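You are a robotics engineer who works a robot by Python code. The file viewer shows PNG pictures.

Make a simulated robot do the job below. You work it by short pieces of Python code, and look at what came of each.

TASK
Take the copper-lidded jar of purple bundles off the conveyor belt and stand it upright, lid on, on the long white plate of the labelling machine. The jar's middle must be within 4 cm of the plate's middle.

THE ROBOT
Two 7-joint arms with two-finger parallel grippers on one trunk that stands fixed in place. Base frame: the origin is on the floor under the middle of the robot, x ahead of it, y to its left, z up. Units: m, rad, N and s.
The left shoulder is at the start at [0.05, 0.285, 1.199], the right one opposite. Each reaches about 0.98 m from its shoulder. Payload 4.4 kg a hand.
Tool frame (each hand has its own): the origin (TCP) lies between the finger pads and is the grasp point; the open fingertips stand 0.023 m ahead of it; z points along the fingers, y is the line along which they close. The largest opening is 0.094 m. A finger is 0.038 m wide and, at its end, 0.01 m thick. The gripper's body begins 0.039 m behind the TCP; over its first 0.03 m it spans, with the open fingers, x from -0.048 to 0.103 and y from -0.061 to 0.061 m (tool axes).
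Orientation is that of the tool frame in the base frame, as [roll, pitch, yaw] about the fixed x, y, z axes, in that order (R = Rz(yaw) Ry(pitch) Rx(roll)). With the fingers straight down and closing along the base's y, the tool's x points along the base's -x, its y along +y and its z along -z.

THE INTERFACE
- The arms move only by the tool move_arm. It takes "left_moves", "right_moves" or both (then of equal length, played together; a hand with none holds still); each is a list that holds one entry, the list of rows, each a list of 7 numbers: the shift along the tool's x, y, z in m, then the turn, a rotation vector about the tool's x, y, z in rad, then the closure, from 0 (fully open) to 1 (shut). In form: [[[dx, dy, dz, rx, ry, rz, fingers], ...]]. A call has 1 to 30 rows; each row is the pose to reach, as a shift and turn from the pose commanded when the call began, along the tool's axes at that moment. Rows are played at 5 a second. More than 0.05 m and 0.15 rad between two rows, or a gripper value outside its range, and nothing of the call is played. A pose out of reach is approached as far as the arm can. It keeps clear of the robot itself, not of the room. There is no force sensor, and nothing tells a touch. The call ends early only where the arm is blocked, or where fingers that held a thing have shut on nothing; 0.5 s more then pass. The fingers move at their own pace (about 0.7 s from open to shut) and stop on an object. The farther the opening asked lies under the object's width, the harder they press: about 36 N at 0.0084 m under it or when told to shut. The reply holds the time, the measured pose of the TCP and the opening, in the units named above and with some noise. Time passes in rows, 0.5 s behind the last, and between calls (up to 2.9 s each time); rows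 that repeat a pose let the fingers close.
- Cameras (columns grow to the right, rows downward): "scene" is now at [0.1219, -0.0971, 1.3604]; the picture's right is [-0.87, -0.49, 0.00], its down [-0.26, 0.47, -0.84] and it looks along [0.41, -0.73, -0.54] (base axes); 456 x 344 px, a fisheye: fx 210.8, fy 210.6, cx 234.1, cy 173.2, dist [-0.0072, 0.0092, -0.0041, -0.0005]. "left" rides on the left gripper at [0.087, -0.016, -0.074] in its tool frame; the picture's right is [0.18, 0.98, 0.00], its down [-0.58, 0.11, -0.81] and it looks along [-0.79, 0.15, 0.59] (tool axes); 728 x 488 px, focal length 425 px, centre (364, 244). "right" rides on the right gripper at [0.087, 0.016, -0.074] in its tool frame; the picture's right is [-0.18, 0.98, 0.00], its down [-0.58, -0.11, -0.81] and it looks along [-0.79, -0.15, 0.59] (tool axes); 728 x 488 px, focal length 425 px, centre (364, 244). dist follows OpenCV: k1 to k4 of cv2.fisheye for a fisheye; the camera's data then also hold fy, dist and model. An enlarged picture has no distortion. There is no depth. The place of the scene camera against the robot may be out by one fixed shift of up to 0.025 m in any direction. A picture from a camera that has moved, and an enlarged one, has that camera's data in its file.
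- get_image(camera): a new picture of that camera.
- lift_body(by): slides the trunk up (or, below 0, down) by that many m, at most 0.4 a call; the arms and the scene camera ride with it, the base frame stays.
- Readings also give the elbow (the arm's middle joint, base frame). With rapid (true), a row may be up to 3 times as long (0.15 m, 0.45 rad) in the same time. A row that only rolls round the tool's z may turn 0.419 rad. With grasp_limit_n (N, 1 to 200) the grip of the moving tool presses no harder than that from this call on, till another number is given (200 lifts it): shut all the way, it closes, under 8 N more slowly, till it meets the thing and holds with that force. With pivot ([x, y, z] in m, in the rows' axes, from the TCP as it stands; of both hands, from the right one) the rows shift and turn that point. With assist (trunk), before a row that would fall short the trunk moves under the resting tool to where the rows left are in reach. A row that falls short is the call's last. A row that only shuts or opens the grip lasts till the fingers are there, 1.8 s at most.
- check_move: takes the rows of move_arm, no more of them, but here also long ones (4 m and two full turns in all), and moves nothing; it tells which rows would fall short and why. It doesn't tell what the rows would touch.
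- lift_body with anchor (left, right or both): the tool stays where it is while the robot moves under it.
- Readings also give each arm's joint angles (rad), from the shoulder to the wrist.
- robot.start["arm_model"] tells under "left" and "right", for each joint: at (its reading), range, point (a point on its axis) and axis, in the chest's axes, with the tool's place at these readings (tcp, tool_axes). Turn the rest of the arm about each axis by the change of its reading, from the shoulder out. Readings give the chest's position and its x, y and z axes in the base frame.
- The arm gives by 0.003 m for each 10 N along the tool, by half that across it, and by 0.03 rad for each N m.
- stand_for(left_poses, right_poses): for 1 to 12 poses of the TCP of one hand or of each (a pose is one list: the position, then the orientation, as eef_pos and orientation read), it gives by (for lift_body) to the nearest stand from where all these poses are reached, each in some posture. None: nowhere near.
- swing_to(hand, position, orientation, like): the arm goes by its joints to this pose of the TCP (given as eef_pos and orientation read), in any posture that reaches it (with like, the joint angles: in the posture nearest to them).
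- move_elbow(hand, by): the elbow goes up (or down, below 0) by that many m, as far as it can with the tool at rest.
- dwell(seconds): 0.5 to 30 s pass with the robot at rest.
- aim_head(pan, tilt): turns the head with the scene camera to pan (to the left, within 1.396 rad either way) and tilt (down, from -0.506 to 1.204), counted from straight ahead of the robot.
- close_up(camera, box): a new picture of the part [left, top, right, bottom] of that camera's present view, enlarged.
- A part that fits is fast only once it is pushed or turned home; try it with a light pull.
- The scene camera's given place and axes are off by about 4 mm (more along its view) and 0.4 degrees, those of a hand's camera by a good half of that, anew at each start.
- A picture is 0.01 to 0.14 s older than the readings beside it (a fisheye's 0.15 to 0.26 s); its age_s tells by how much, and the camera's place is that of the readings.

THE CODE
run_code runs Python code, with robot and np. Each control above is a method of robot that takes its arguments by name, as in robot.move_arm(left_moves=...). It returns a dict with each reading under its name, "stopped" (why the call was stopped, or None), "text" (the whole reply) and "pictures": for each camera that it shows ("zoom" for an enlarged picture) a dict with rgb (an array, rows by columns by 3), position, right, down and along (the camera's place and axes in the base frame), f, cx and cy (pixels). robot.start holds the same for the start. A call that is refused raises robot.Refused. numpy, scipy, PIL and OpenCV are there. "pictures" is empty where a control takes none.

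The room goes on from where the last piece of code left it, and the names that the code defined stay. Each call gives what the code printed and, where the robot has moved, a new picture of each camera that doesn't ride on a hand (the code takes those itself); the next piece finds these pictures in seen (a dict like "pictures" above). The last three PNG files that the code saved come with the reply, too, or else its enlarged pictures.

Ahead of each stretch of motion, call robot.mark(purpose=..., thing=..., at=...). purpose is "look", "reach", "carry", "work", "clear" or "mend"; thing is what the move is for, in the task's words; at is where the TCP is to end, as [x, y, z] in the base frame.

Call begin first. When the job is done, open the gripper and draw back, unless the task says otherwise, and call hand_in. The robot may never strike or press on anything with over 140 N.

Request:
begin()

```text
The code runs in /workdir/runs/start0.
time_s: 0.0
left_eef_pos: [0.5487, -0.0262, 1.2241]
left_orientation: [-3.14, 0.0, 3.141]
left_gripper_width: 0.0937
left_joint angles: [1.815, 0.211, -1.426, 1.538, -1.333, 1.77, -1.775]
left_elbow: [0.4527, 0.3535, 1.3046]
right_eef_pos: [0.4486, -0.5477, 1.1588]
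right_orientation: [-3.141, -0.001, -3.141]
right_gripper_width: 0.094
right_joint angles: [-0.019, 1.855, 0.126, 1.957, 1.873, -1.559, 0.405]
right_elbow: [0.0722, -0.688, 1.3209]
trunk travel left (down, up): [-0.278, 0.285]
chest position: [0.0014, -0.0004, 1.1984]
chest axes: [[1.0, 0.0, 0.0], [0.0, 1.0, 0.0], [0.0, 0.0, 1.0]]
head pan, tilt: [-1.059, 0.569]
at 0 s; pictures: scene
```

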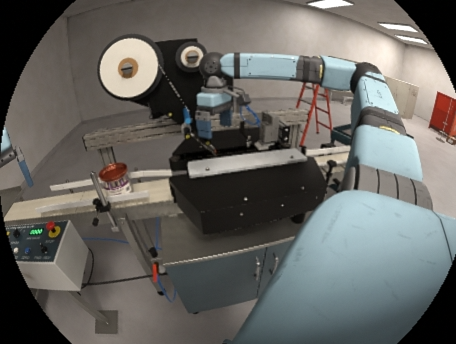

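```python
from PIL import Image
import json
def sv(p,name,scale=1):
    im=Image.fromarray(np.asarray(p['rgb']).astype(np.uint8))
    if scale!=1: im=im.resize((int(im.width*scale),int(im.height*scale)),Image.LANCZOS)
    im.save(name)
def meta(p): return {k:(np.round(v,4).tolist() if not isinstance(v,str) else v) for k,v in p.items() if k!='rgb'}
S=robot.start
print({k:v for k,v in S.items() if k not in('pictures',)})
p0=S['pictures']['scene']; print(meta(p0))
sv(p0,'s0.png',2.5)
L=robot.get_image(camera='left'); Rr=robot.get_image(camera='right')
pl=L['pictures']['left']; pr=Rr['pictures']['right']
print(meta(pl),meta(pr))
sv(pl,'l0.png');sv(pr,'r0.png')
```

```text
{'stopped': None, 'text': 'time_s: 0.0\nleft_eef_pos: [0.5487, -0.0262, 1.2241]\nleft_orientation: [-3.14, 0.0, 3.141]\nleft_gripper_width: 0.0937\nleft_joint angles: [1.815, 0.211, -1.426, 1.538, -1.333, 1.77, -1.775]\nleft_elbow: [0.4527, 0.3535, 1.3046]\nright_eef_pos: [0.4486, -0.5477, 1.1588]\nright_orientation: [-3.141, -0.001, -3.141]\nright_gripper_width: 0.094\nright_joint angles: [-0.019, 1.855, 0.126, 1.957, 1.873, -1.559, 0.405]\nright_elbow: [0.0722, -0.688, 1.3209]\ntrunk travel left (down, up): [-0.278, 0.285]\nchest position: [0.0014, -0.0004, 1.1984]\nchest axes: [[1.0, 0.0, 0.0], [0.0, 1.0, 0.0], [0.0, 0.0, 1.0]]\nhead pan, tilt: [-1.059, 0.569]', 'time_s': 0.0, 'left_eef_pos': [0.5487, -0.0262, 1.2241], 'left_orientation': [-3.14, 0.0, 3.141], 'left_gripper_width': 0.0937, 'left_joint angles': [1.815, 0.211, -1.426, 1.538, -1.333, 1.77, -1.775], 'left_elbow': [0.4527, 0.3535, 1.3046], 'right_eef_pos': [0.4486, -0.5477, 1.1588], 'right_orientation': [-3.141, -0.001, -3.141], 'right_gripper_width': 0.094, 'right_joint angles': [-0.019, 1.855, 0.126, 1.957, 1.873, -1.559, 0.405], 'right_elbow':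 [0.0722, -0.688, 1.3209], 'trunk travel left (down, up)': [-0.278, 0.285], 'chest position': [0.0014, -0.0004, 1.1984], 'chest axes': [[1.0, 0.0, 0.0], [0.0, 1.0, 0.0], [0.0, 0.0, 1.0]], 'head pan, tilt': [-1.059, 0.569], 'arm_model': {'left': {'at': [1.81497, 0.21171, -1.42663, 1.53746, -1.33378, 1.76941, -1.77483], 'range': [[-1.15192, 2.96706], [-0.40143, 2.56563], [-2.56563, 2.56563], [0.03491, 2.51327], [-2.86234, 2.86234], [-2.00713, 2.00713], [-3.00197, 3.00197]], 'point': [[0.05, 0.2094, 0.0], [0.05, 0.285, 0.0], [0.1695, 0.3115, 0.0298], [0.4518, 0.3539, 0.103], [0.4961, 0.2359, 0.1329], [0.5501, -0.0252, 0.1866], [0.55, -0.0253, 0.1316]], 'axis': [[0.0, -1.0, 0.0], [-0.2417, 0.0, 0.9704], [-0.9487, -0.2101, -0.2363], [0.2685, -0.1405, -0.953], [-0.1985, 0.96, -0.1975], [0.9793, 0.2025, -0.0003], [0.0003, 0.0001, 1.0]], 'slides': [False, False, False, False, False, False, False], 'tcp': [0.55, -0.0253, 0.0246], 'tool_axes': [[-1.0, 0.0002, 0.0003], [0.0002, 1.0, -0.0001], [-0.0003, -0.0001, -1.0]]}, 'right': {'at': [-0.01885, 1.85511, 0.12497, 1.95669, 1.87309, -1.55875, 0.40474], 'range': [[-1.15192, 2.96706], [-0.40143, 2.56563], [-2.56563, 2.56563], [0.03491, 2.51327], [-2.86234, 2.86234], [-2.00713, 2.00713], [-3.00197, 3.00197]], 'point': [[0.05, -0.2094, 0.0], [0.05, -0.285, 0.0], [0.0507, -0.4059, 0.0353], [0.0721, -0.6874, 0.1198], [0.1973, -0.6546, 0.1242], [0.4473, -0.5475, 0.121], [0.4474, -0.5475, 0.066]], 'axis': [[0.0, -1.0, 0.0], [-0.9998, 0.0, 0.0188], [0.0053, -0.9599, 0.2804], [-0.1068, 0.2783, 0.9545], [0.9191, 0.3937, -0.012], [0.3938, -0.9192, 0.0001], [0.0002, -0.0001, -1.0]], 'slides': [False, False, False, False, False, False, False], 'tcp': [0.4474, -0.5475, -0.041], 'tool_axes': [[-1.0, 0.0, -0.0002], [0.0, 1.0, -0.0001], [0.0002, -0.0001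, -1.0]]}}}
{'position': [0.1219, -0.0971, 1.3604], 'right': [-0.8721, -0.4893, 0.0], 'down': [-0.2636, 0.4698, -0.8425], 'along': [0.4122, -0.7348, -0.5387], 'f': 210.8, 'cx': 234.1, 'cy': 173.2, 'fy': 210.6, 'dist': [-0.0072, 0.0092, -0.0041, -0.0005], 'model': 'fisheye', 'age_s': 0.176}
{'position': [0.4635, -0.0421, 1.2974], 'right': [-0.1838, 0.9829, -0.0002], 'down': [0.5814, 0.1089, 0.8062], 'along': [0.7925, 0.1481, -0.5915], 'f': 424.7, 'cx': 364.0, 'cy': 244.0, 'age_s': 0.028} {'position': [0.3608, -0.5317, 1.2327], 'right': [0.1839, 0.9829, -0.0012], 'down': [0.5813, -0.1077, 0.8066], 'along': [0.7927, -0.149, -0.5912], 'f': 424.7, 'cx': 364.0, 'cy': 244.0, 'age_s': 0.045}
at 0 s; pictures: s0.png, l0.png, r0.png
```

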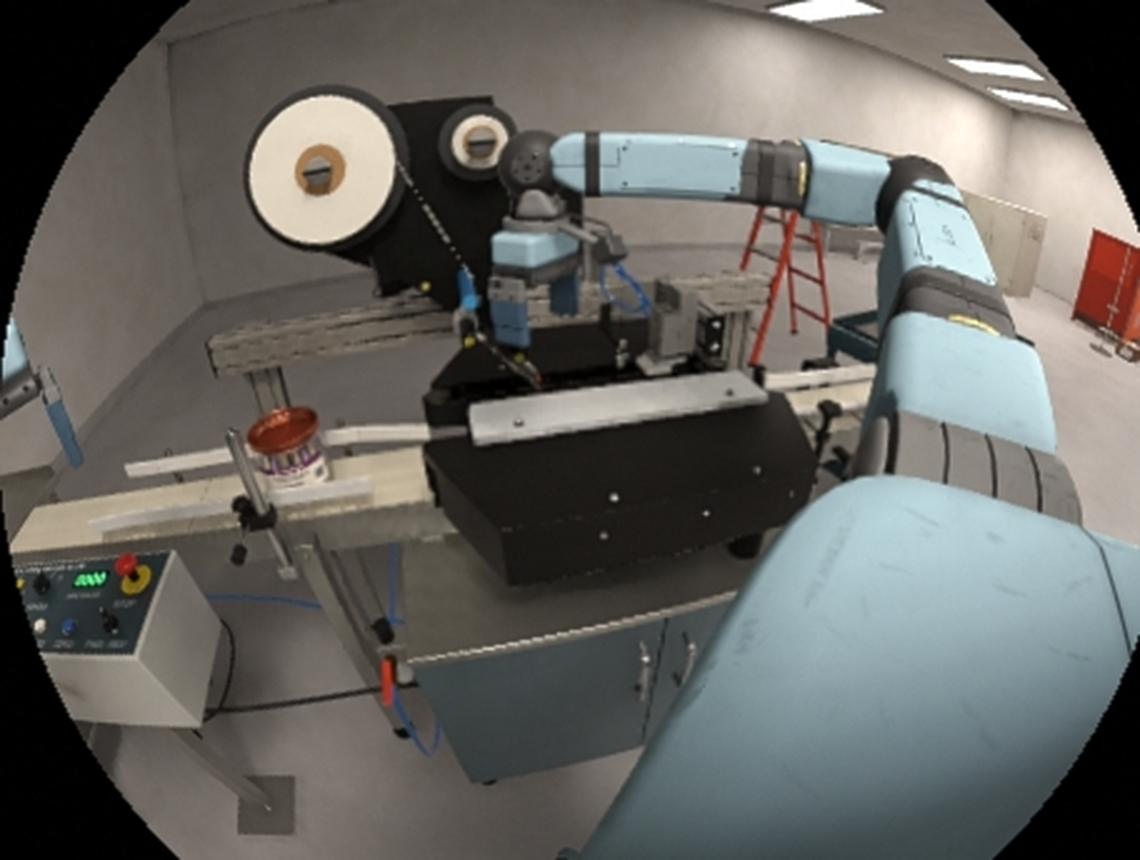

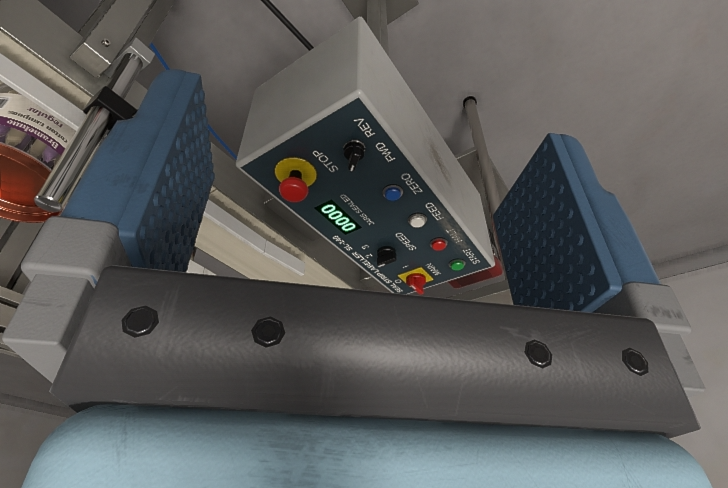

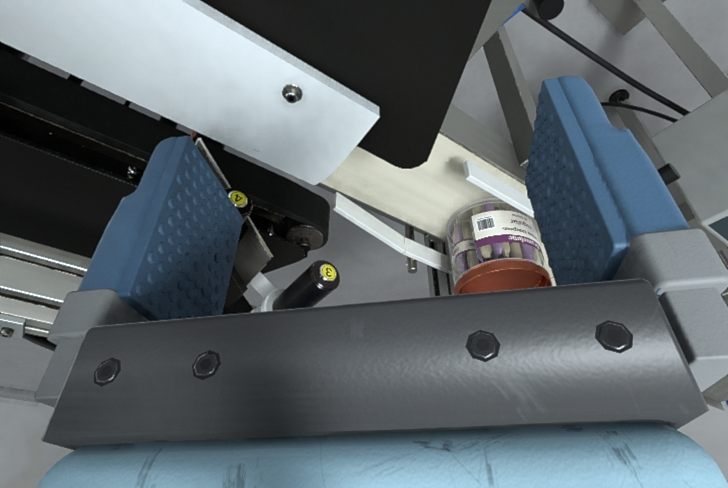

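```python
def zoom(cam,box,name):
    r=robot.close_up(camera=cam,box=box); p=r['pictures']['zoom']; sv(p,name); print(name,p['rgb'].shape,meta(p)); return p
z1=zoom('scene',[80,145,160,215],'z1.png')
z2=zoom('scene',[170,125,330,205],'z2.png')
z3=zoom('right',[410,150,600,310],'z3.png')
```

```text
z1.png (456, 456, 3) {'position': [0.1219, -0.0971, 1.3604], 'right': [-0.8721, -0.4893, 0.0], 'down': [-0.2636, 0.4698, -0.8425], 'along': [0.4122, -0.7348, -0.5387], 'f': 831.4, 'cx': 761.2, 'cy': 193.5, 'age_s': 0.176}
z2.png (456, 456, 3) {'position': [0.1219, -0.0971, 1.3604], 'right': [-0.8721, -0.4893, 0.0], 'down': [-0.2636, 0.4698, -0.8425], 'along': [0.4122, -0.7348, -0.5387], 'f': 556.4, 'cx': 177.8, 'cy': 252.2, 'age_s': 0.176}
z3.png (488, 728, 3) {'position': [0.3608, -0.5317, 1.2327], 'right': [0.1839, 0.9829, -0.0012], 'down': [0.5813, -0.1077, 0.8066], 'along': [0.7927, -0.149, -0.5912], 'f': 1295.3, 'cx': -66.1, 'cy': 286.7, 'age_s': 0.045}
at 0 s; pictures: z1.png, z2.png, z3.png
```

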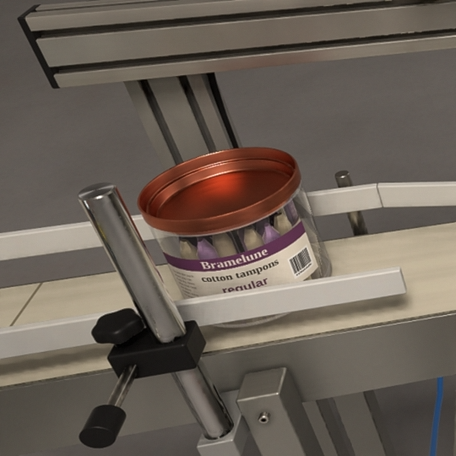

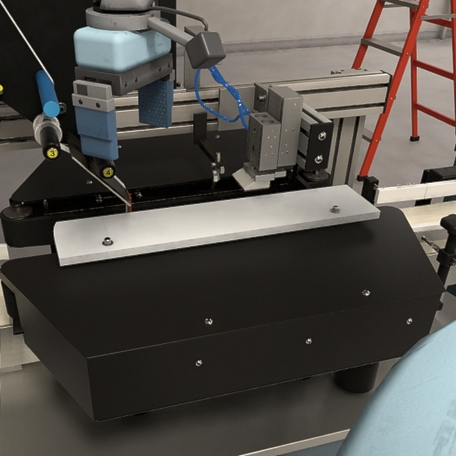

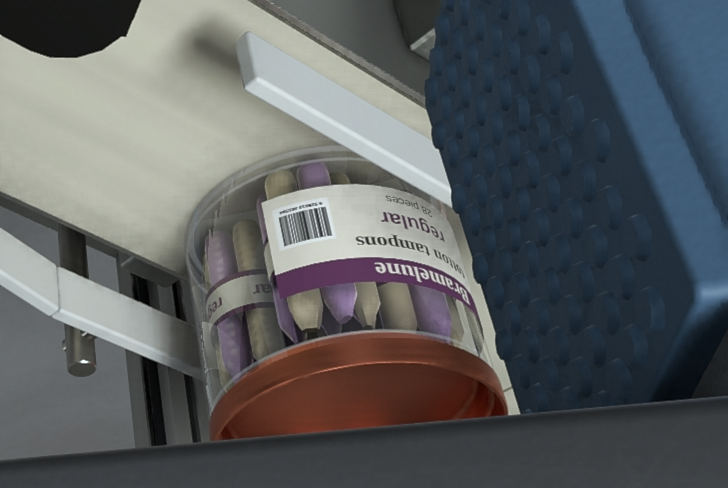

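```python
import cv2
def ray(p,u,v):
    if p.get('model')=='fisheye':
        K=np.array([[p['f'],0,p['cx']],[0,p['fy'],p['cy']],[0,0,1]])
        x,y=cv2.fisheye.undistortPoints(np.array([[[u,v]]],float),K,np.array(p['dist']))[0,0]
    else: x=(u-p['cx'])/p['f']; y=(v-p['cy'])/p['f']
    d=np.array(p['along'])+x*np.array(p['right'])+y*np.array(p['down'])
    return np.array(p['position']),d/np.linalg.norm(d)
def proj(p,X):
    X=np.atleast_2d(X)-np.array(p['position'])
    c=np.stack([X@np.array(p['right']),X@np.array(p['down']),X@np.array(p['along'])],1)
    if p.get('model')=='fisheye':
        K=np.array([[p['f'],0,p['cx']],[0,p['fy'],p['cy']],[0,0,1]])
        return cv2.fisheye.distortPoints((c[:,:2]/c[:,2:]).reshape(-1,1,2),K,np.array(p['dist'])).reshape(-1,2)
    return np.stack([p['cx']+p['f']*c[:,0]/c[:,2],p['cy']+p['f']*c[:,1]/c[:,2]],1)
def tri(*obs):
    A=np.zeros((3,3));b=np.zeros(3);rs=[]
    for p,u,v in obs:
        o,d=ray(p,u,v);M=np.eye(3)-np.outer(d,d);A+=M;b+=M@o;rs.append((o,M))
    X=np.linalg.solve(A,b)
    return X,[round(float(np.linalg.norm(M@(X-o))),4) for o,M in rs]
def onz(p,u,v,z):
    o,d=ray(p,u,v);return o+d*(z-o[2])/d[2]
z4=zoom('left',[0,70,170,240],'z4.png')
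z5=zoom('scene',[90,155,145,205],'z5.png')
z6=zoom('right',[240,60,440,220],'z6.png')
print(tri((z2,107,240),(pr,292,93)))
print(tri((z2,59,258),(pr,380,116)))
print(tri((z2,54,223),(pr,315,184)))
print(tri((z1,300,260),(z3,304,222)))
print(tri((z1,402,269),(z3,245,88)))
```

```text
z4.png (488, 728, 3) {'position': [0.4635, -0.0421, 1.2974], 'right': [-0.1838, 0.9829, -0.0002], 'down': [0.5814, 0.1089, 0.8062], 'along': [0.7925, 0.1481, -0.5915], 'f': 1219.1, 'cx': 1044.9, 'cy': 499.5, 'age_s': 0.028}
z5.png (456, 456, 3) {'position': [0.1219, -0.0971, 1.3604], 'right': [-0.8721, -0.4893, 0.0], 'down': [-0.2636, 0.4698, -0.8425], 'along': [0.4122, -0.7348, -0.5387], 'f': 1217.0, 'cx': 1004.1, 'cy': 179.8, 'age_s': 0.176}
z6.png (488, 728, 3) {'position': [0.3608, -0.5317, 1.2327], 'right': [0.1839, 0.9829, -0.0012], 'down': [0.5813, -0.1077, 0.8066], 'along': [0.7927, -0.149, -0.5912], 'f': 1295.3, 'cx': 437.2, 'cy': 561.2, 'age_s': 0.045}
(array([ 0.52723276, -0.61678054,  0.96493789]), [0.0025, 0.0025])
(array([ 0.56382984, -0.55843423,  0.95740831]), [0.0025, 0.0025])
(array([ 0.62906121, -0.62832217,  0.95707824]), [0.0009, 0.0009])
(array([ 0.84653918, -0.45004008,  0.85756089]), [0.0007, 0.0007])
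(array([ 0.73403614, -0.48013453,  0.87176799]), [0.0029, 0.0029])
at 0 s; pictures: z4.png, z5.png, z6.png
```

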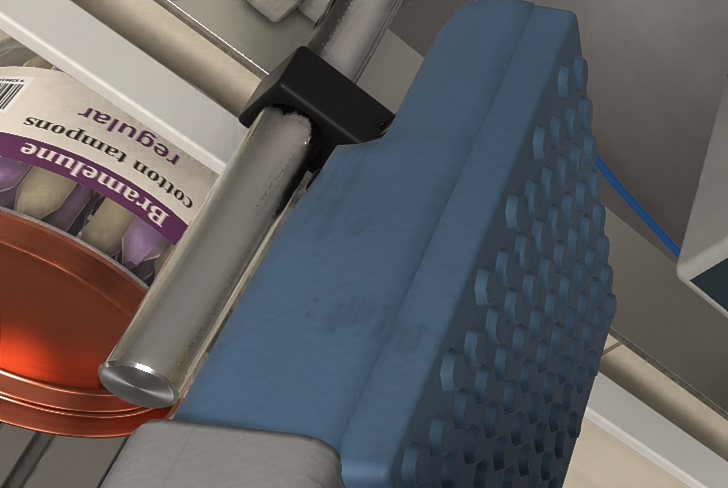

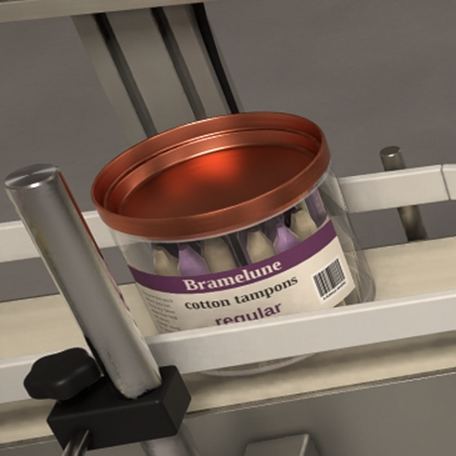

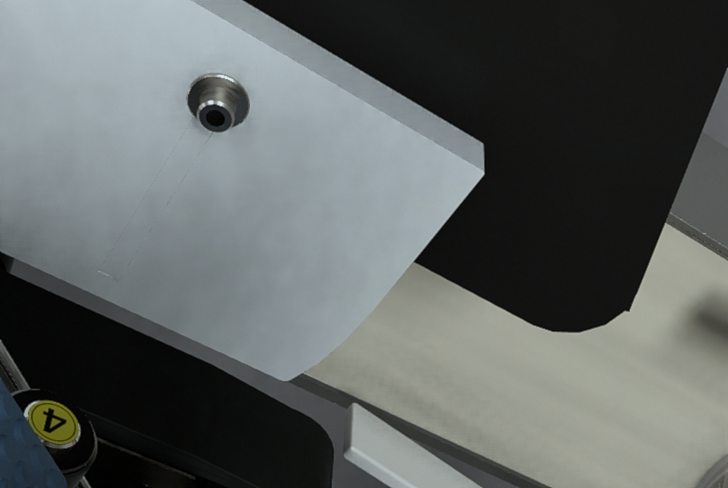

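```python
z7=zoom('left',[0,85,122,167],'z7.png')
z8=zoom('right',[440,195,562,277],'z8.png')
z9=zoom('scene',[98,172,136,200],'z9.png')
sv(z9,'z9.png',2)
```

```text
z7.png (488, 728, 3) {'position': [0.4635, -0.0421, 1.2974], 'right': [-0.1838, 0.9829, -0.0002], 'down': [0.5814, 0.1089, 0.8062], 'along': [0.7925, 0.1481, -0.5915], 'f': 2527.4, 'cx': 2166.2, 'cy': 946.2, 'age_s': 0.028}
z8.png (488, 728, 3) {'position': [0.3608, -0.5317, 1.2327], 'right': [0.1839, 0.9829, -0.0012], 'down': [0.5813, -0.1077, 0.8066], 'along': [0.7927, -0.149, -0.5912], 'f': 2527.4, 'cx': -451.3, 'cy': 291.6, 'age_s': 0.045}
z9.png (456, 456, 3) {'position': [0.1219, -0.0971, 1.3604], 'right': [-0.8721, -0.4893, 0.0], 'down': [-0.2636, 0.4698, -0.8425], 'along': [0.4122, -0.7348, -0.5387], 'f': 1701.1, 'cx': 1302.3, 'cy': 106.2, 'age_s': 0.176}
at 0 s; pictures: z7.png, z8.png, z9.png
```

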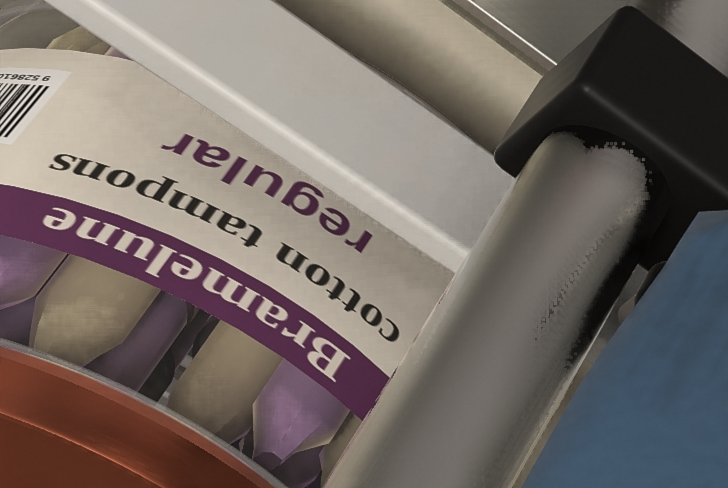

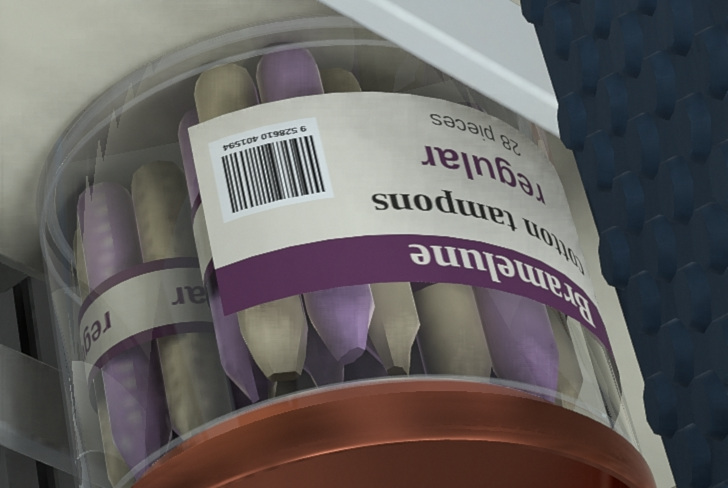

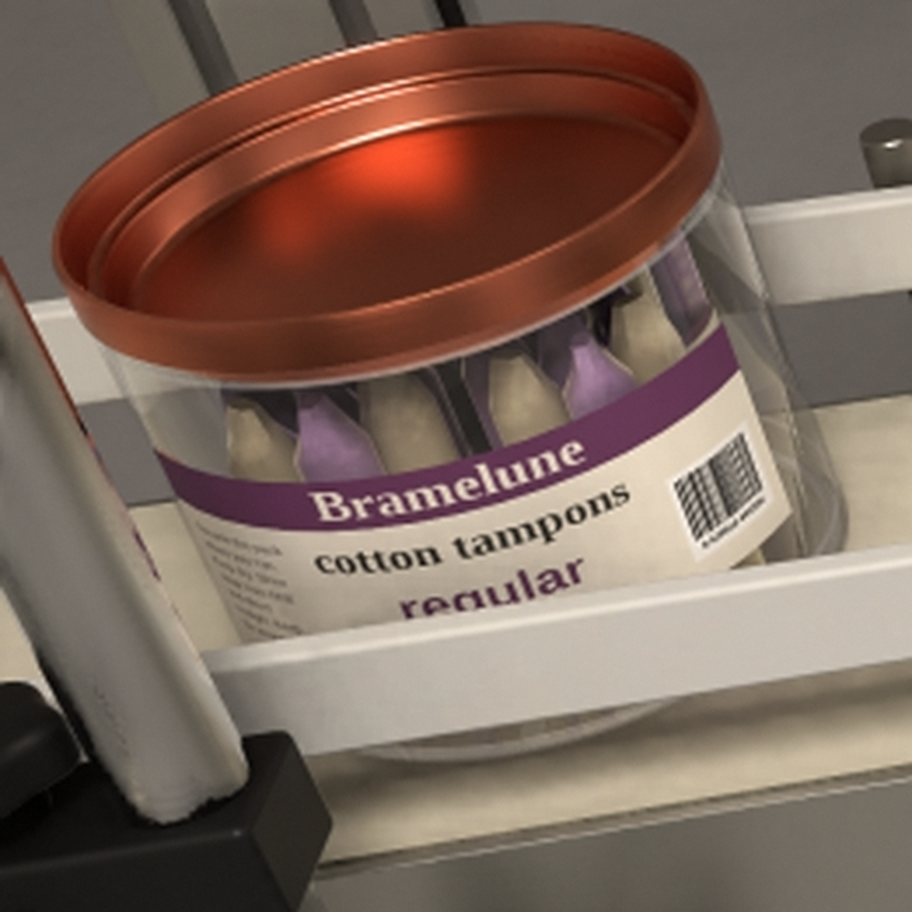

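```python
F=[((62,163),(381,201),(622,494)),((59,219),(421,255),(571,453)),((326,359),(581,306),(326,506)),((71,71),(316,118),(698,562)),((14,144),(333,196),(667,479))]
for a,b,c in F:
    X,e=tri((z7,*a),(z8,*b))
    o,d=ray(z9,c[0]/2,c[1]/2); r=(X-o)-d*((X-o)@d)
    print(X.round(4),e,'scene miss',r.round(4), tri((z7,*a),(z8,*b),(z9,c[0]/2,c[1]/2)))
z10=zoom('scene',[185,80,255,145],'z10.png'); sv(z10,'z10.png',2)
z11=zoom('scene',[182,150,222,185],'z11.png'); sv(z11,'z11.png',2)
z12=zoom('scene',[275,138,315,173],'z12.png'); sv(z12,'z12.png',2)
```

```text
[ 0.8757 -0.4206  0.8468] [0.0017, 0.0017] scene miss [ 0.0045  0.019  -0.0062] (array([ 0.86879227, -0.42583043,  0.85315505]), [0.0098, 0.0032, 0.0122])
[ 0.8765 -0.4143  0.8634] [0.002, 0.002] scene miss [ 0.0041  0.0184 -0.0063] (array([ 0.86987774, -0.41939854,  0.86941219]), [0.0097, 0.003, 0.0119])
[ 0.9062 -0.3735  0.8636] [0.0013, 0.0013] scene miss [ 0.0029  0.0178 -0.0061] (array([ 0.89954935, -0.37863338,  0.869699  ]), [0.0092, 0.0026, 0.0113])
[ 0.875  -0.4312  0.8187] [0.0021, 0.0021] scene miss [ 0.0046  0.0191 -0.0061] (array([ 0.86807301, -0.43629404,  0.82527514]), [0.0099, 0.0033, 0.0123])
[ 0.8756 -0.4314  0.8434] [0.0019, 0.0019] scene miss [ 0.0045  0.0194 -0.0068] (array([ 0.86856979, -0.43660232,  0.85014842]), [0.0102, 0.0032, 0.0126])
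z10.png (456, 456, 3) {'position': [0.1219, -0.0971, 1.3604], 'right': [-0.8721, -0.4893, 0.0], 'down': [-0.2636, 0.4698, -0.8425], 'along': [0.4122, -0.7348, -0.5387], 'f': 1260.6, 'cx': 321.5, 'cy': 618.2, 'age_s': 0.176}
z11.png (456, 456, 3) {'position': [0.1219, -0.0971, 1.3604], 'right': [-0.8721, -0.4893, 0.0], 'down': [-0.2636, 0.4698, -0.8425], 'along': [0.4122, -0.7348, -0.5387], 'f': 1701.1, 'cx': 492.0, 'cy': 275.0, 'age_s': 0.176}
z12.png (456, 456, 3) {'position': [0.1219, -0.0971, 1.3604], 'right': [-0.8721, -0.4893, 0.0], 'down': [-0.2636, 0.4698, -0.8425], 'along': [0.4122, -0.7348, -0.5387], 'f': 1701.1, 'cx': -286.9, 'cy': 380.4, 'age_s': 0.176}
at 0 s; pictures: z10.png, z11.png, z12.png
```

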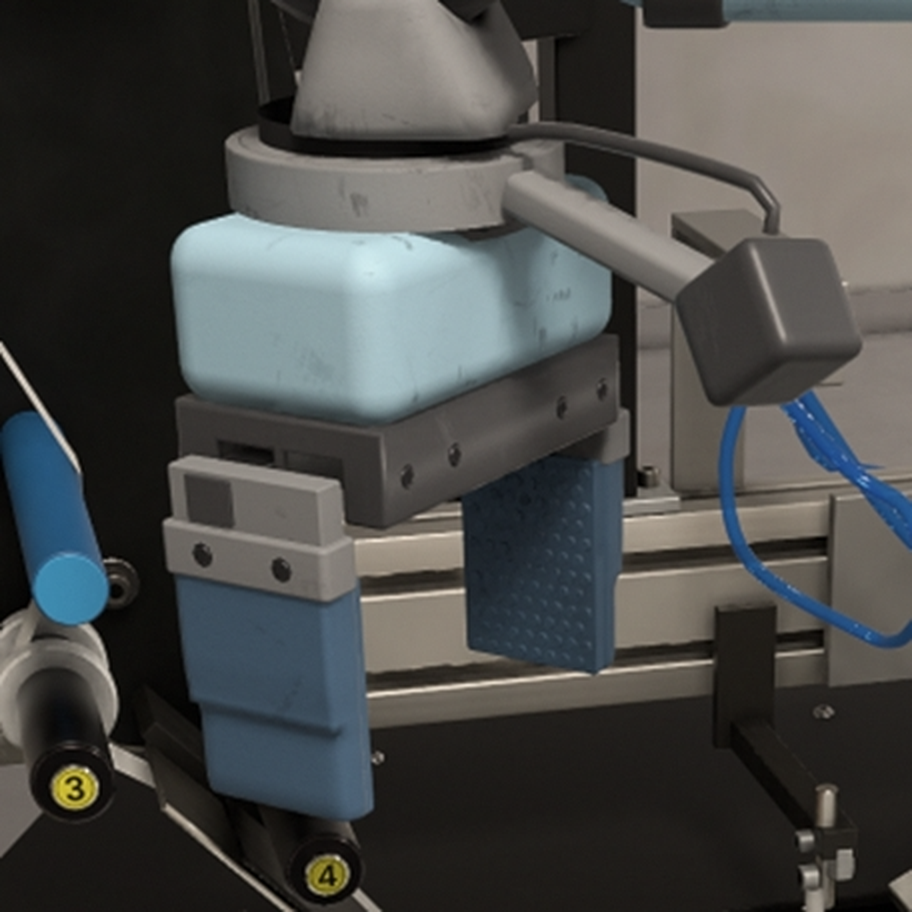

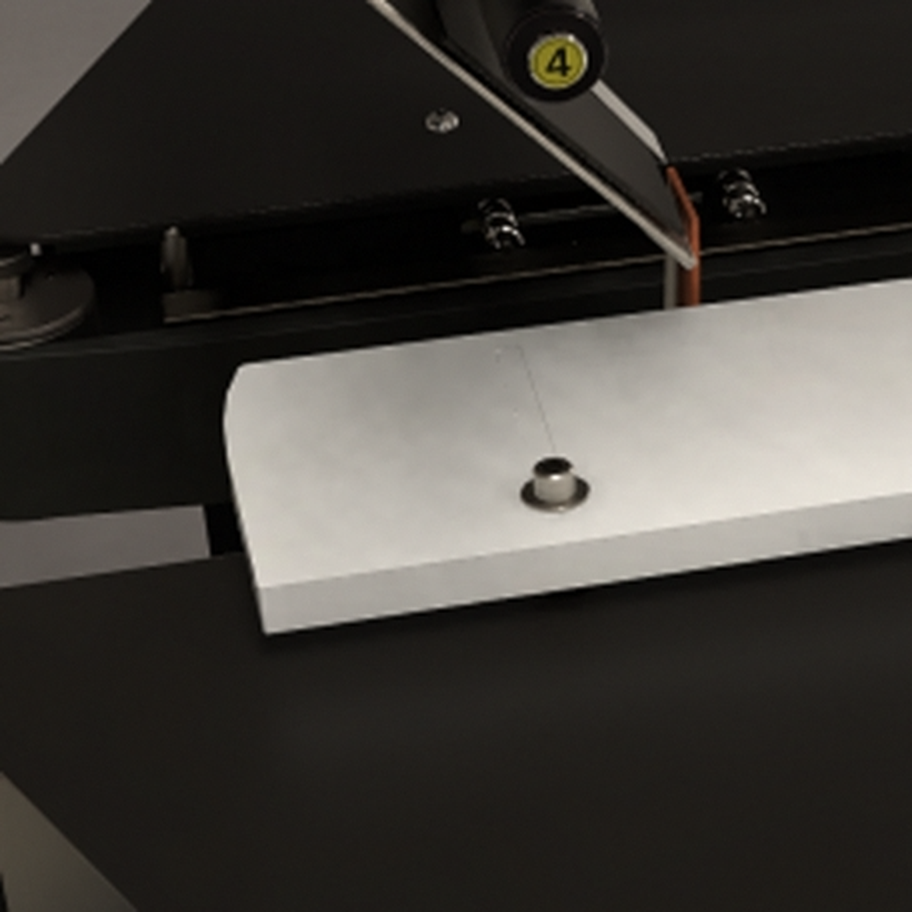

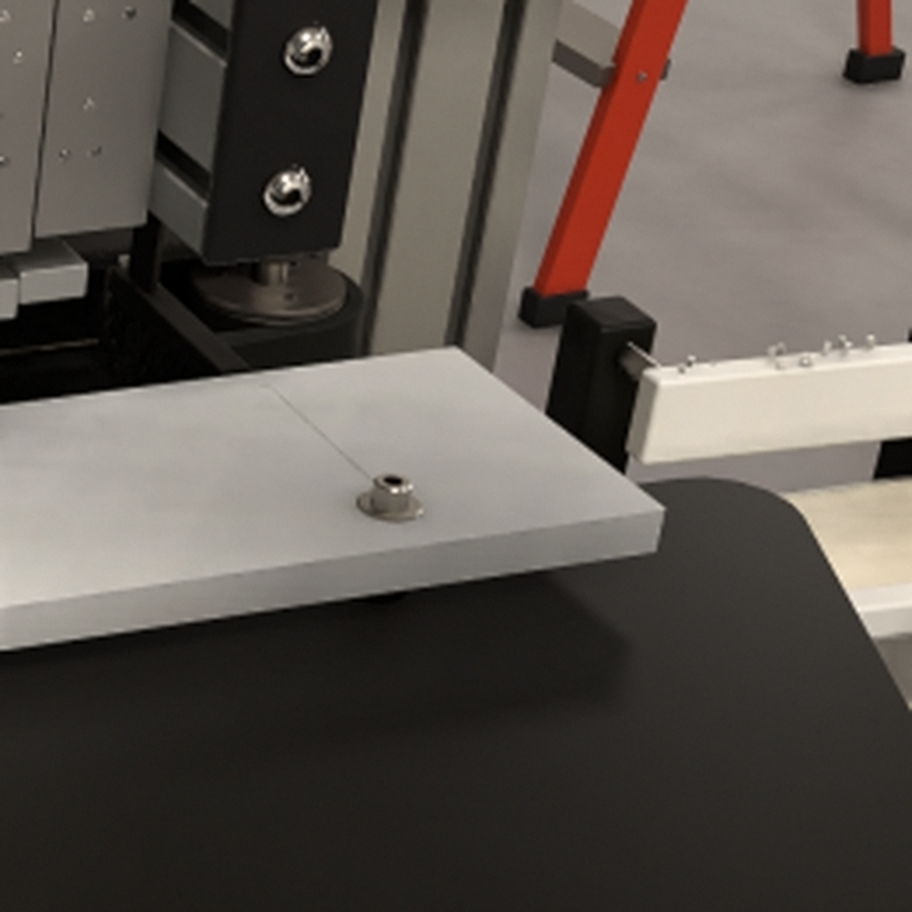

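```python
from scipy.optimize import least_squares
from scipy.spatial.transform import Rotation as Rot
def corr(p,c):
    q=dict(p);R=Rot.from_rotvec(c[3:6]).as_matrix()
    q['position']=np.array(p['position'])+c[:3]
    for k in('right','down','along'): q[k]=R@np.array(p[k])
    return q
h=lambda p,u,v:('s',p,u/2,v/2)
tracks=[[('l',z7,*a),('r',z8,*b),h(z9,*c)] for a,b,c in F]
tracks+=[[('r',z6,215,118),h(z11,552,467)],[('r',z6,484,174),h(z11,258,588)],[('r',z6,484,143),h(z11,266,633)],[('r',z6,287,381),h(z11,243,365)],
 [('r',z6,52,424),h(z11,557,63)],[('r',pr,328,272),h(z10,73,789)],
 [('r',z8,189,127),h(z9,791,511)],[('r',z8,224,316),h(z9,722,322)],
 [('l',z4,139,384),('s',z5,30,176)],
 [('r',pr,107,371),h(z10,602,389)],[('r',pr,206,364),h(z10,561,407)],[('r',pr,483,345),h(z10,453,455)],[('r',pr,614,335),h(z10,406,476)]]
T=np.array([0.4482,-0.5477,1.1587])
known=[(T+[0.019,-0.047,-0.023],h(z10,468,651)),(T+[-0.019,-0.047,-0.023],h(z10,598,675)),(T+[0.019,0.057,-0.023],h(z10,209,795)),(T+[-0.019,0.057,-0.023],h(z10,359,822))]
def res(x):
    C={'s':x[:6],'l':x[6:12],'r':x[12:18]};r=[]
    r+=list(x[:3]/0.015)+list(x[3:6]/0.005)
    for o in(6,12): r+=list(x[o:o+3]/0.002)+list(x[o+3:o+6]/0.003)
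    for i,t in enumerate(tracks):
        X=x[18+3*i:21+3*i]
        for c,p,u,v in t: r+=list((proj(corr(p,C[c]),X)[0]-[u,v])/(1.0 if c=='s' else 1.5))
    for X,(c,p,u,v) in known: r+=list((proj(corr(p,C[c]),X)[0]-[u,v])/3)
    return np.array(r)
x0=np.concatenate([np.zeros(18)]+[tri(*[o[1:] for o in t])[0] for t in tracks])
sol=least_squares(res,x0);x=sol.x
print(sol.cost,x[:18].reshape(3,6).round(4));print(x[18:].reshape(-1,3).round(4));print(np.abs(sol.fun).max())
Cs,Cl,Cr=x[:6],x[6:12],x[12:18]
print(np.sqrt(np.diag(np.linalg.inv(sol.jac.T@sol.jac)))[:39].round(4))
```

```text
10.733209891260291 [[ 0.0067  0.0142 -0.0076  0.0015 -0.0011  0.0009]
 [-0.0001 -0.0005  0.0018 -0.0032 -0.0004  0.0003]
 [ 0.0006  0.0002 -0.0008  0.0009  0.0008 -0.0006]]
[[ 0.8742 -0.4216  0.8492]
 [ 0.8751 -0.4152  0.8656]
 [ 0.905  -0.3743  0.8657]
 [ 0.8734 -0.4321  0.8212]
 [ 0.8741 -0.4324  0.8459]
 [ 0.55   -0.6257  0.9406]
 [ 0.5856 -0.5607  0.9328]
 [ 0.5842 -0.5601  0.9212]
 [ 0.6524 -0.6362  0.9346]
 [ 0.5686 -0.6634  1.0242]
 [ 0.6154 -0.6062  1.0642]
 [ 0.8807 -0.4621  0.814 ]
 [ 0.8816 -0.4624  0.873 ]
 [ 0.8495 -0.3051  1.0055]
 [ 0.4235 -0.588   1.2064]
 [ 0.4233 -0.5696  1.2065]
 [ 0.4229 -0.5252  1.2068]
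 [ 0.4226 -0.5073  1.2069]]
1.9174749029400573
[0.0024 0.0038 0.002  0.0029 0.0024 0.0036 0.0018 0.0019 0.0016 0.0025
 0.0025 0.0028 0.0013 0.0018 0.001  0.0026 0.0023 0.0027 0.0042 0.002
 0.0032 0.0041 0.002  0.0031 0.0044 0.002  0.0031 0.0042 0.002  0.0035
 0.0042 0.002  0.0033 0.002  0.0025 0.0024 0.0021 0.0021 0.0024]
at 0 s; pictures: none, as the robot has not moved
```

```python
from PIL import ImageDraw
Z9=corr(z9,Cs);Z4=corr(z4,Cl);Z3=corr(z3,Cr);Z8=corr(z8,Cr);Z7=corr(z7,Cl);Z5=corr(z5,Cs)
rim9=np.array([(53,250),(75,203),(150,139),(250,87),(350,52),(450,29),(550,21),(650,38),(695,72),(100,307),(200,325),(300,320),(400,302),(500,270),(600,220),(680,153),(706,105)])/2
rim4=[(0,419),(50,433),(100,437),(0,243),(60,272),(110,305)]
rim3=[(250,392),(300,371),(360,362),(420,366),(470,385)]
lab=x[18:].reshape(-1,3)[[0,1,2,3,4,11,12]]
def rr(q):
    r=[]
    for P,pts in((Z9,rim9),(Z4,rim4),(Z3,rim3)):
        for u,v in pts: r.append(np.linalg.norm(onz(P,u,v,q[2])[:2]-q[:2])-q[3])
    return r
s=least_squares(rr,[0.93,-0.43,0.92,0.065]);print(s.x,np.round(s.fun,4))
J=s.x
print(np.linalg.norm(lab[:,:2]-J[:2],axis=1))
def circ(c,z,r,n=90):
    a=np.linspace(0,2*np.pi,n);return np.stack([c[0]+r*np.cos(a),c[1]+r*np.sin(a),np.full(n,z)],1)
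def over(p,sets,name,sc=2):
    im=Image.fromarray(np.asarray(p['rgb']).astype(np.uint8));im=im.resize((int(im.width*sc),int(im.height*sc)),Image.LANCZOS);d=ImageDraw.Draw(im)
    for pts,col in sets:
        for u,v in proj(p,pts)*sc: d.ellipse([u-1,v-1,u+1,v+1],fill=col)
    im.save(name)
sets=[(circ(J,J[2],J[3]),'lime'),(circ(J,J[2]-0.015,J[3]),'cyan'),(circ(J,0.795,J[3]-0.002),'yellow')]
over(Z9,sets,'a.png');over(Z4,sets,'b.png',1.5);over(Z3,sets,'c.png',1.5)
Z11=corr(z11,Cs);Z12=corr(z12,Cs)
for z in(0.9335,):
    cs=np.array([onz(Z11,258/2,588/2,z),onz(Z11,243/2,365/2,z),onz(Z12,456/2,347/2,z),onz(Z12,665/2,509/2,z)]);print(cs,cs.mean(0),np.linalg.norm(cs-np.roll(cs,1,0),axis=1))
```

```text
[ 0.95233597 -0.43671922  0.91191311  0.06961629] [ 0.0018  0.0005 -0.0009 -0.001  -0.0003  0.0012  0.0018  0.0006 -0.0006
  0.0017  0.0008  0.0002  0.0002 -0.0004 -0.0014 -0.0017 -0.0004 -0.0013
 -0.0001 -0.001   0.0016 -0.001  -0.0029  0.0003  0.002   0.0011 -0.0002
 -0.0006]
[0.0795825  0.08016082 0.07829928 0.07906324 0.0783602  0.07597908
 0.0753092 ]
[[ 0.58466642 -0.55989991  0.9335    ]
 [ 0.6536456  -0.63768382  0.9335    ]
 [ 0.30265691 -0.98328695  0.9335    ]
 [ 0.22999703 -0.91426104  0.9335    ]] [ 0.44274149 -0.77378293  0.9335    ] [0.50136033 0.10396376 0.49257952 0.10021993]
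at 0 s; pictures: a.png, b.png, c.png
```

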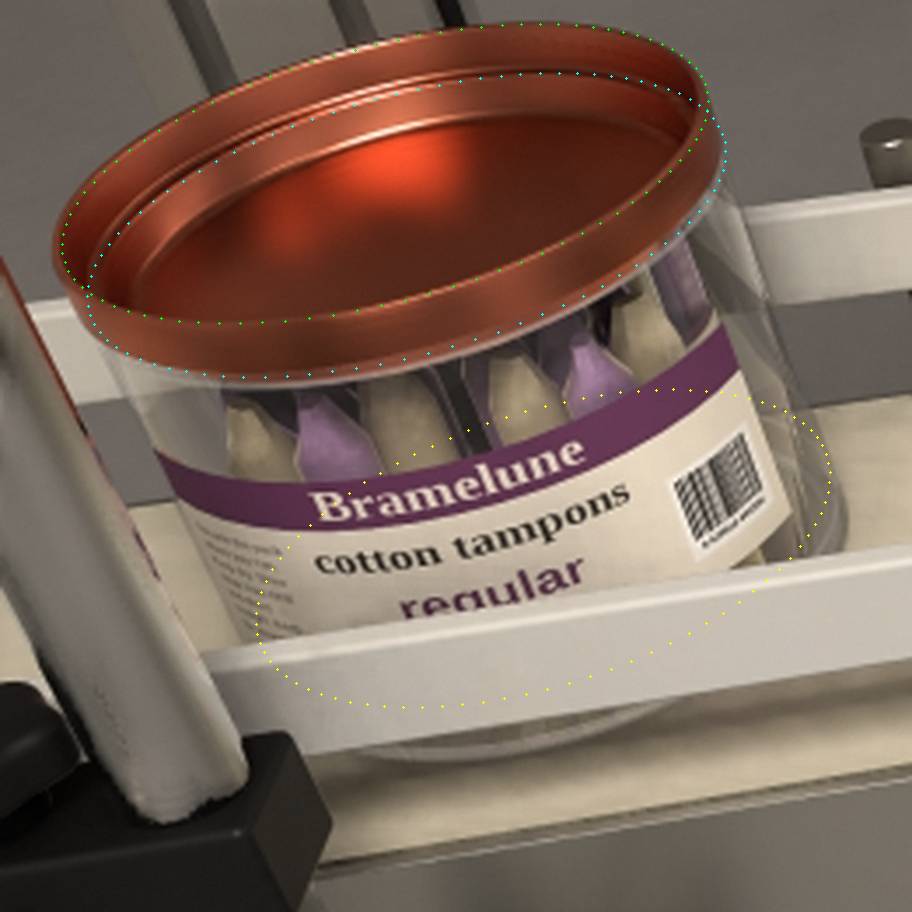

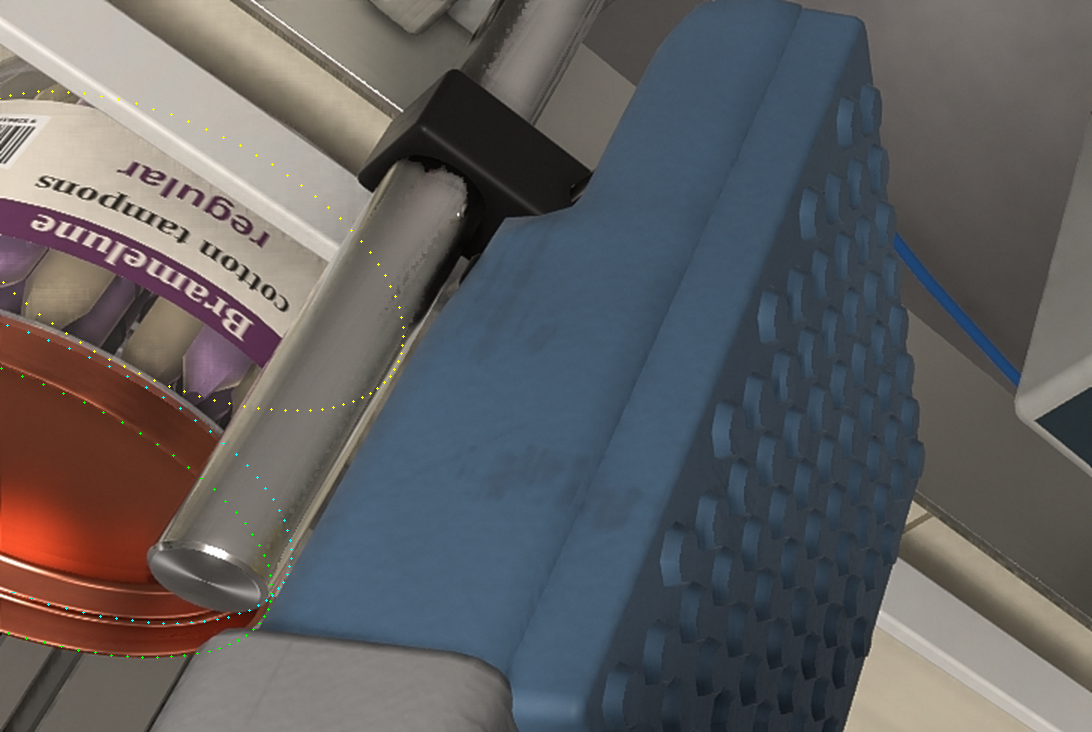

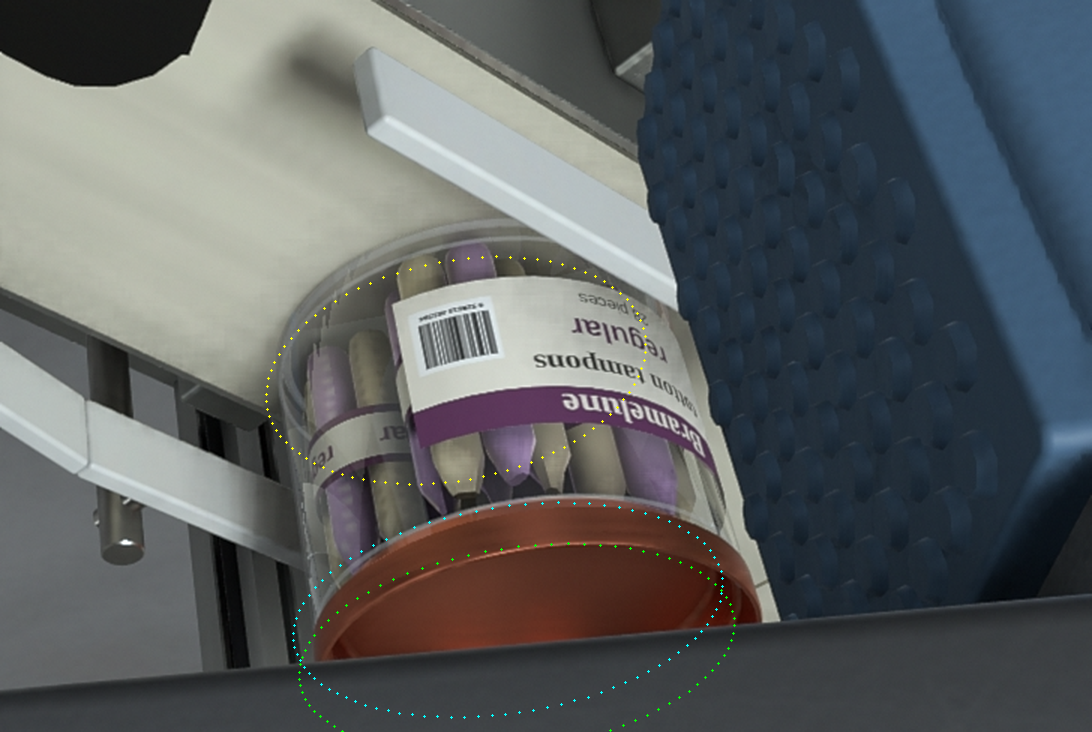

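```python
z13=zoom('left',[0,135,110,230],'z13.png'); sv(z13,'z13.png',1.5)
z14=zoom('right',[442,230,564,311],'z14.png'); sv(z14,'z14.png',1.5)
z15=zoom('scene',[96,158,134,194],'z15.png'); sv(z15,'z15.png',2.5)
```

```text
z13.png (488, 728, 3) {'position': [0.4635, -0.0421, 1.2974], 'right': [-0.1838, 0.9829, -0.0002], 'down': [0.5814, 0.1089, 0.8062], 'along': [0.7925, 0.1481, -0.5915], 'f': 2181.6, 'cx': 1869.8, 'cy': 559.9, 'age_s': 0.028}
z14.png (488, 728, 3) {'position': [0.3608, -0.5317, 1.2327], 'right': [0.1839, 0.9829, -0.0012], 'down': [0.5813, -0.1077, 0.8066], 'along': [0.7927, -0.149, -0.5912], 'f': 2534.2, 'cx': -465.4, 'cy': 85.9, 'age_s': 0.045}
z15.png (456, 456, 3) {'position': [0.1219, -0.0971, 1.3604], 'right': [-0.8721, -0.4893, 0.0], 'down': [-0.2636, 0.4698, -0.8425], 'along': [0.4122, -0.7348, -0.5387], 'f': 1701.1, 'cx': 1323.8, 'cy': 201.1, 'age_s': 0.176}
at 0 s; pictures: z13.png, z14.png, z15.png
```

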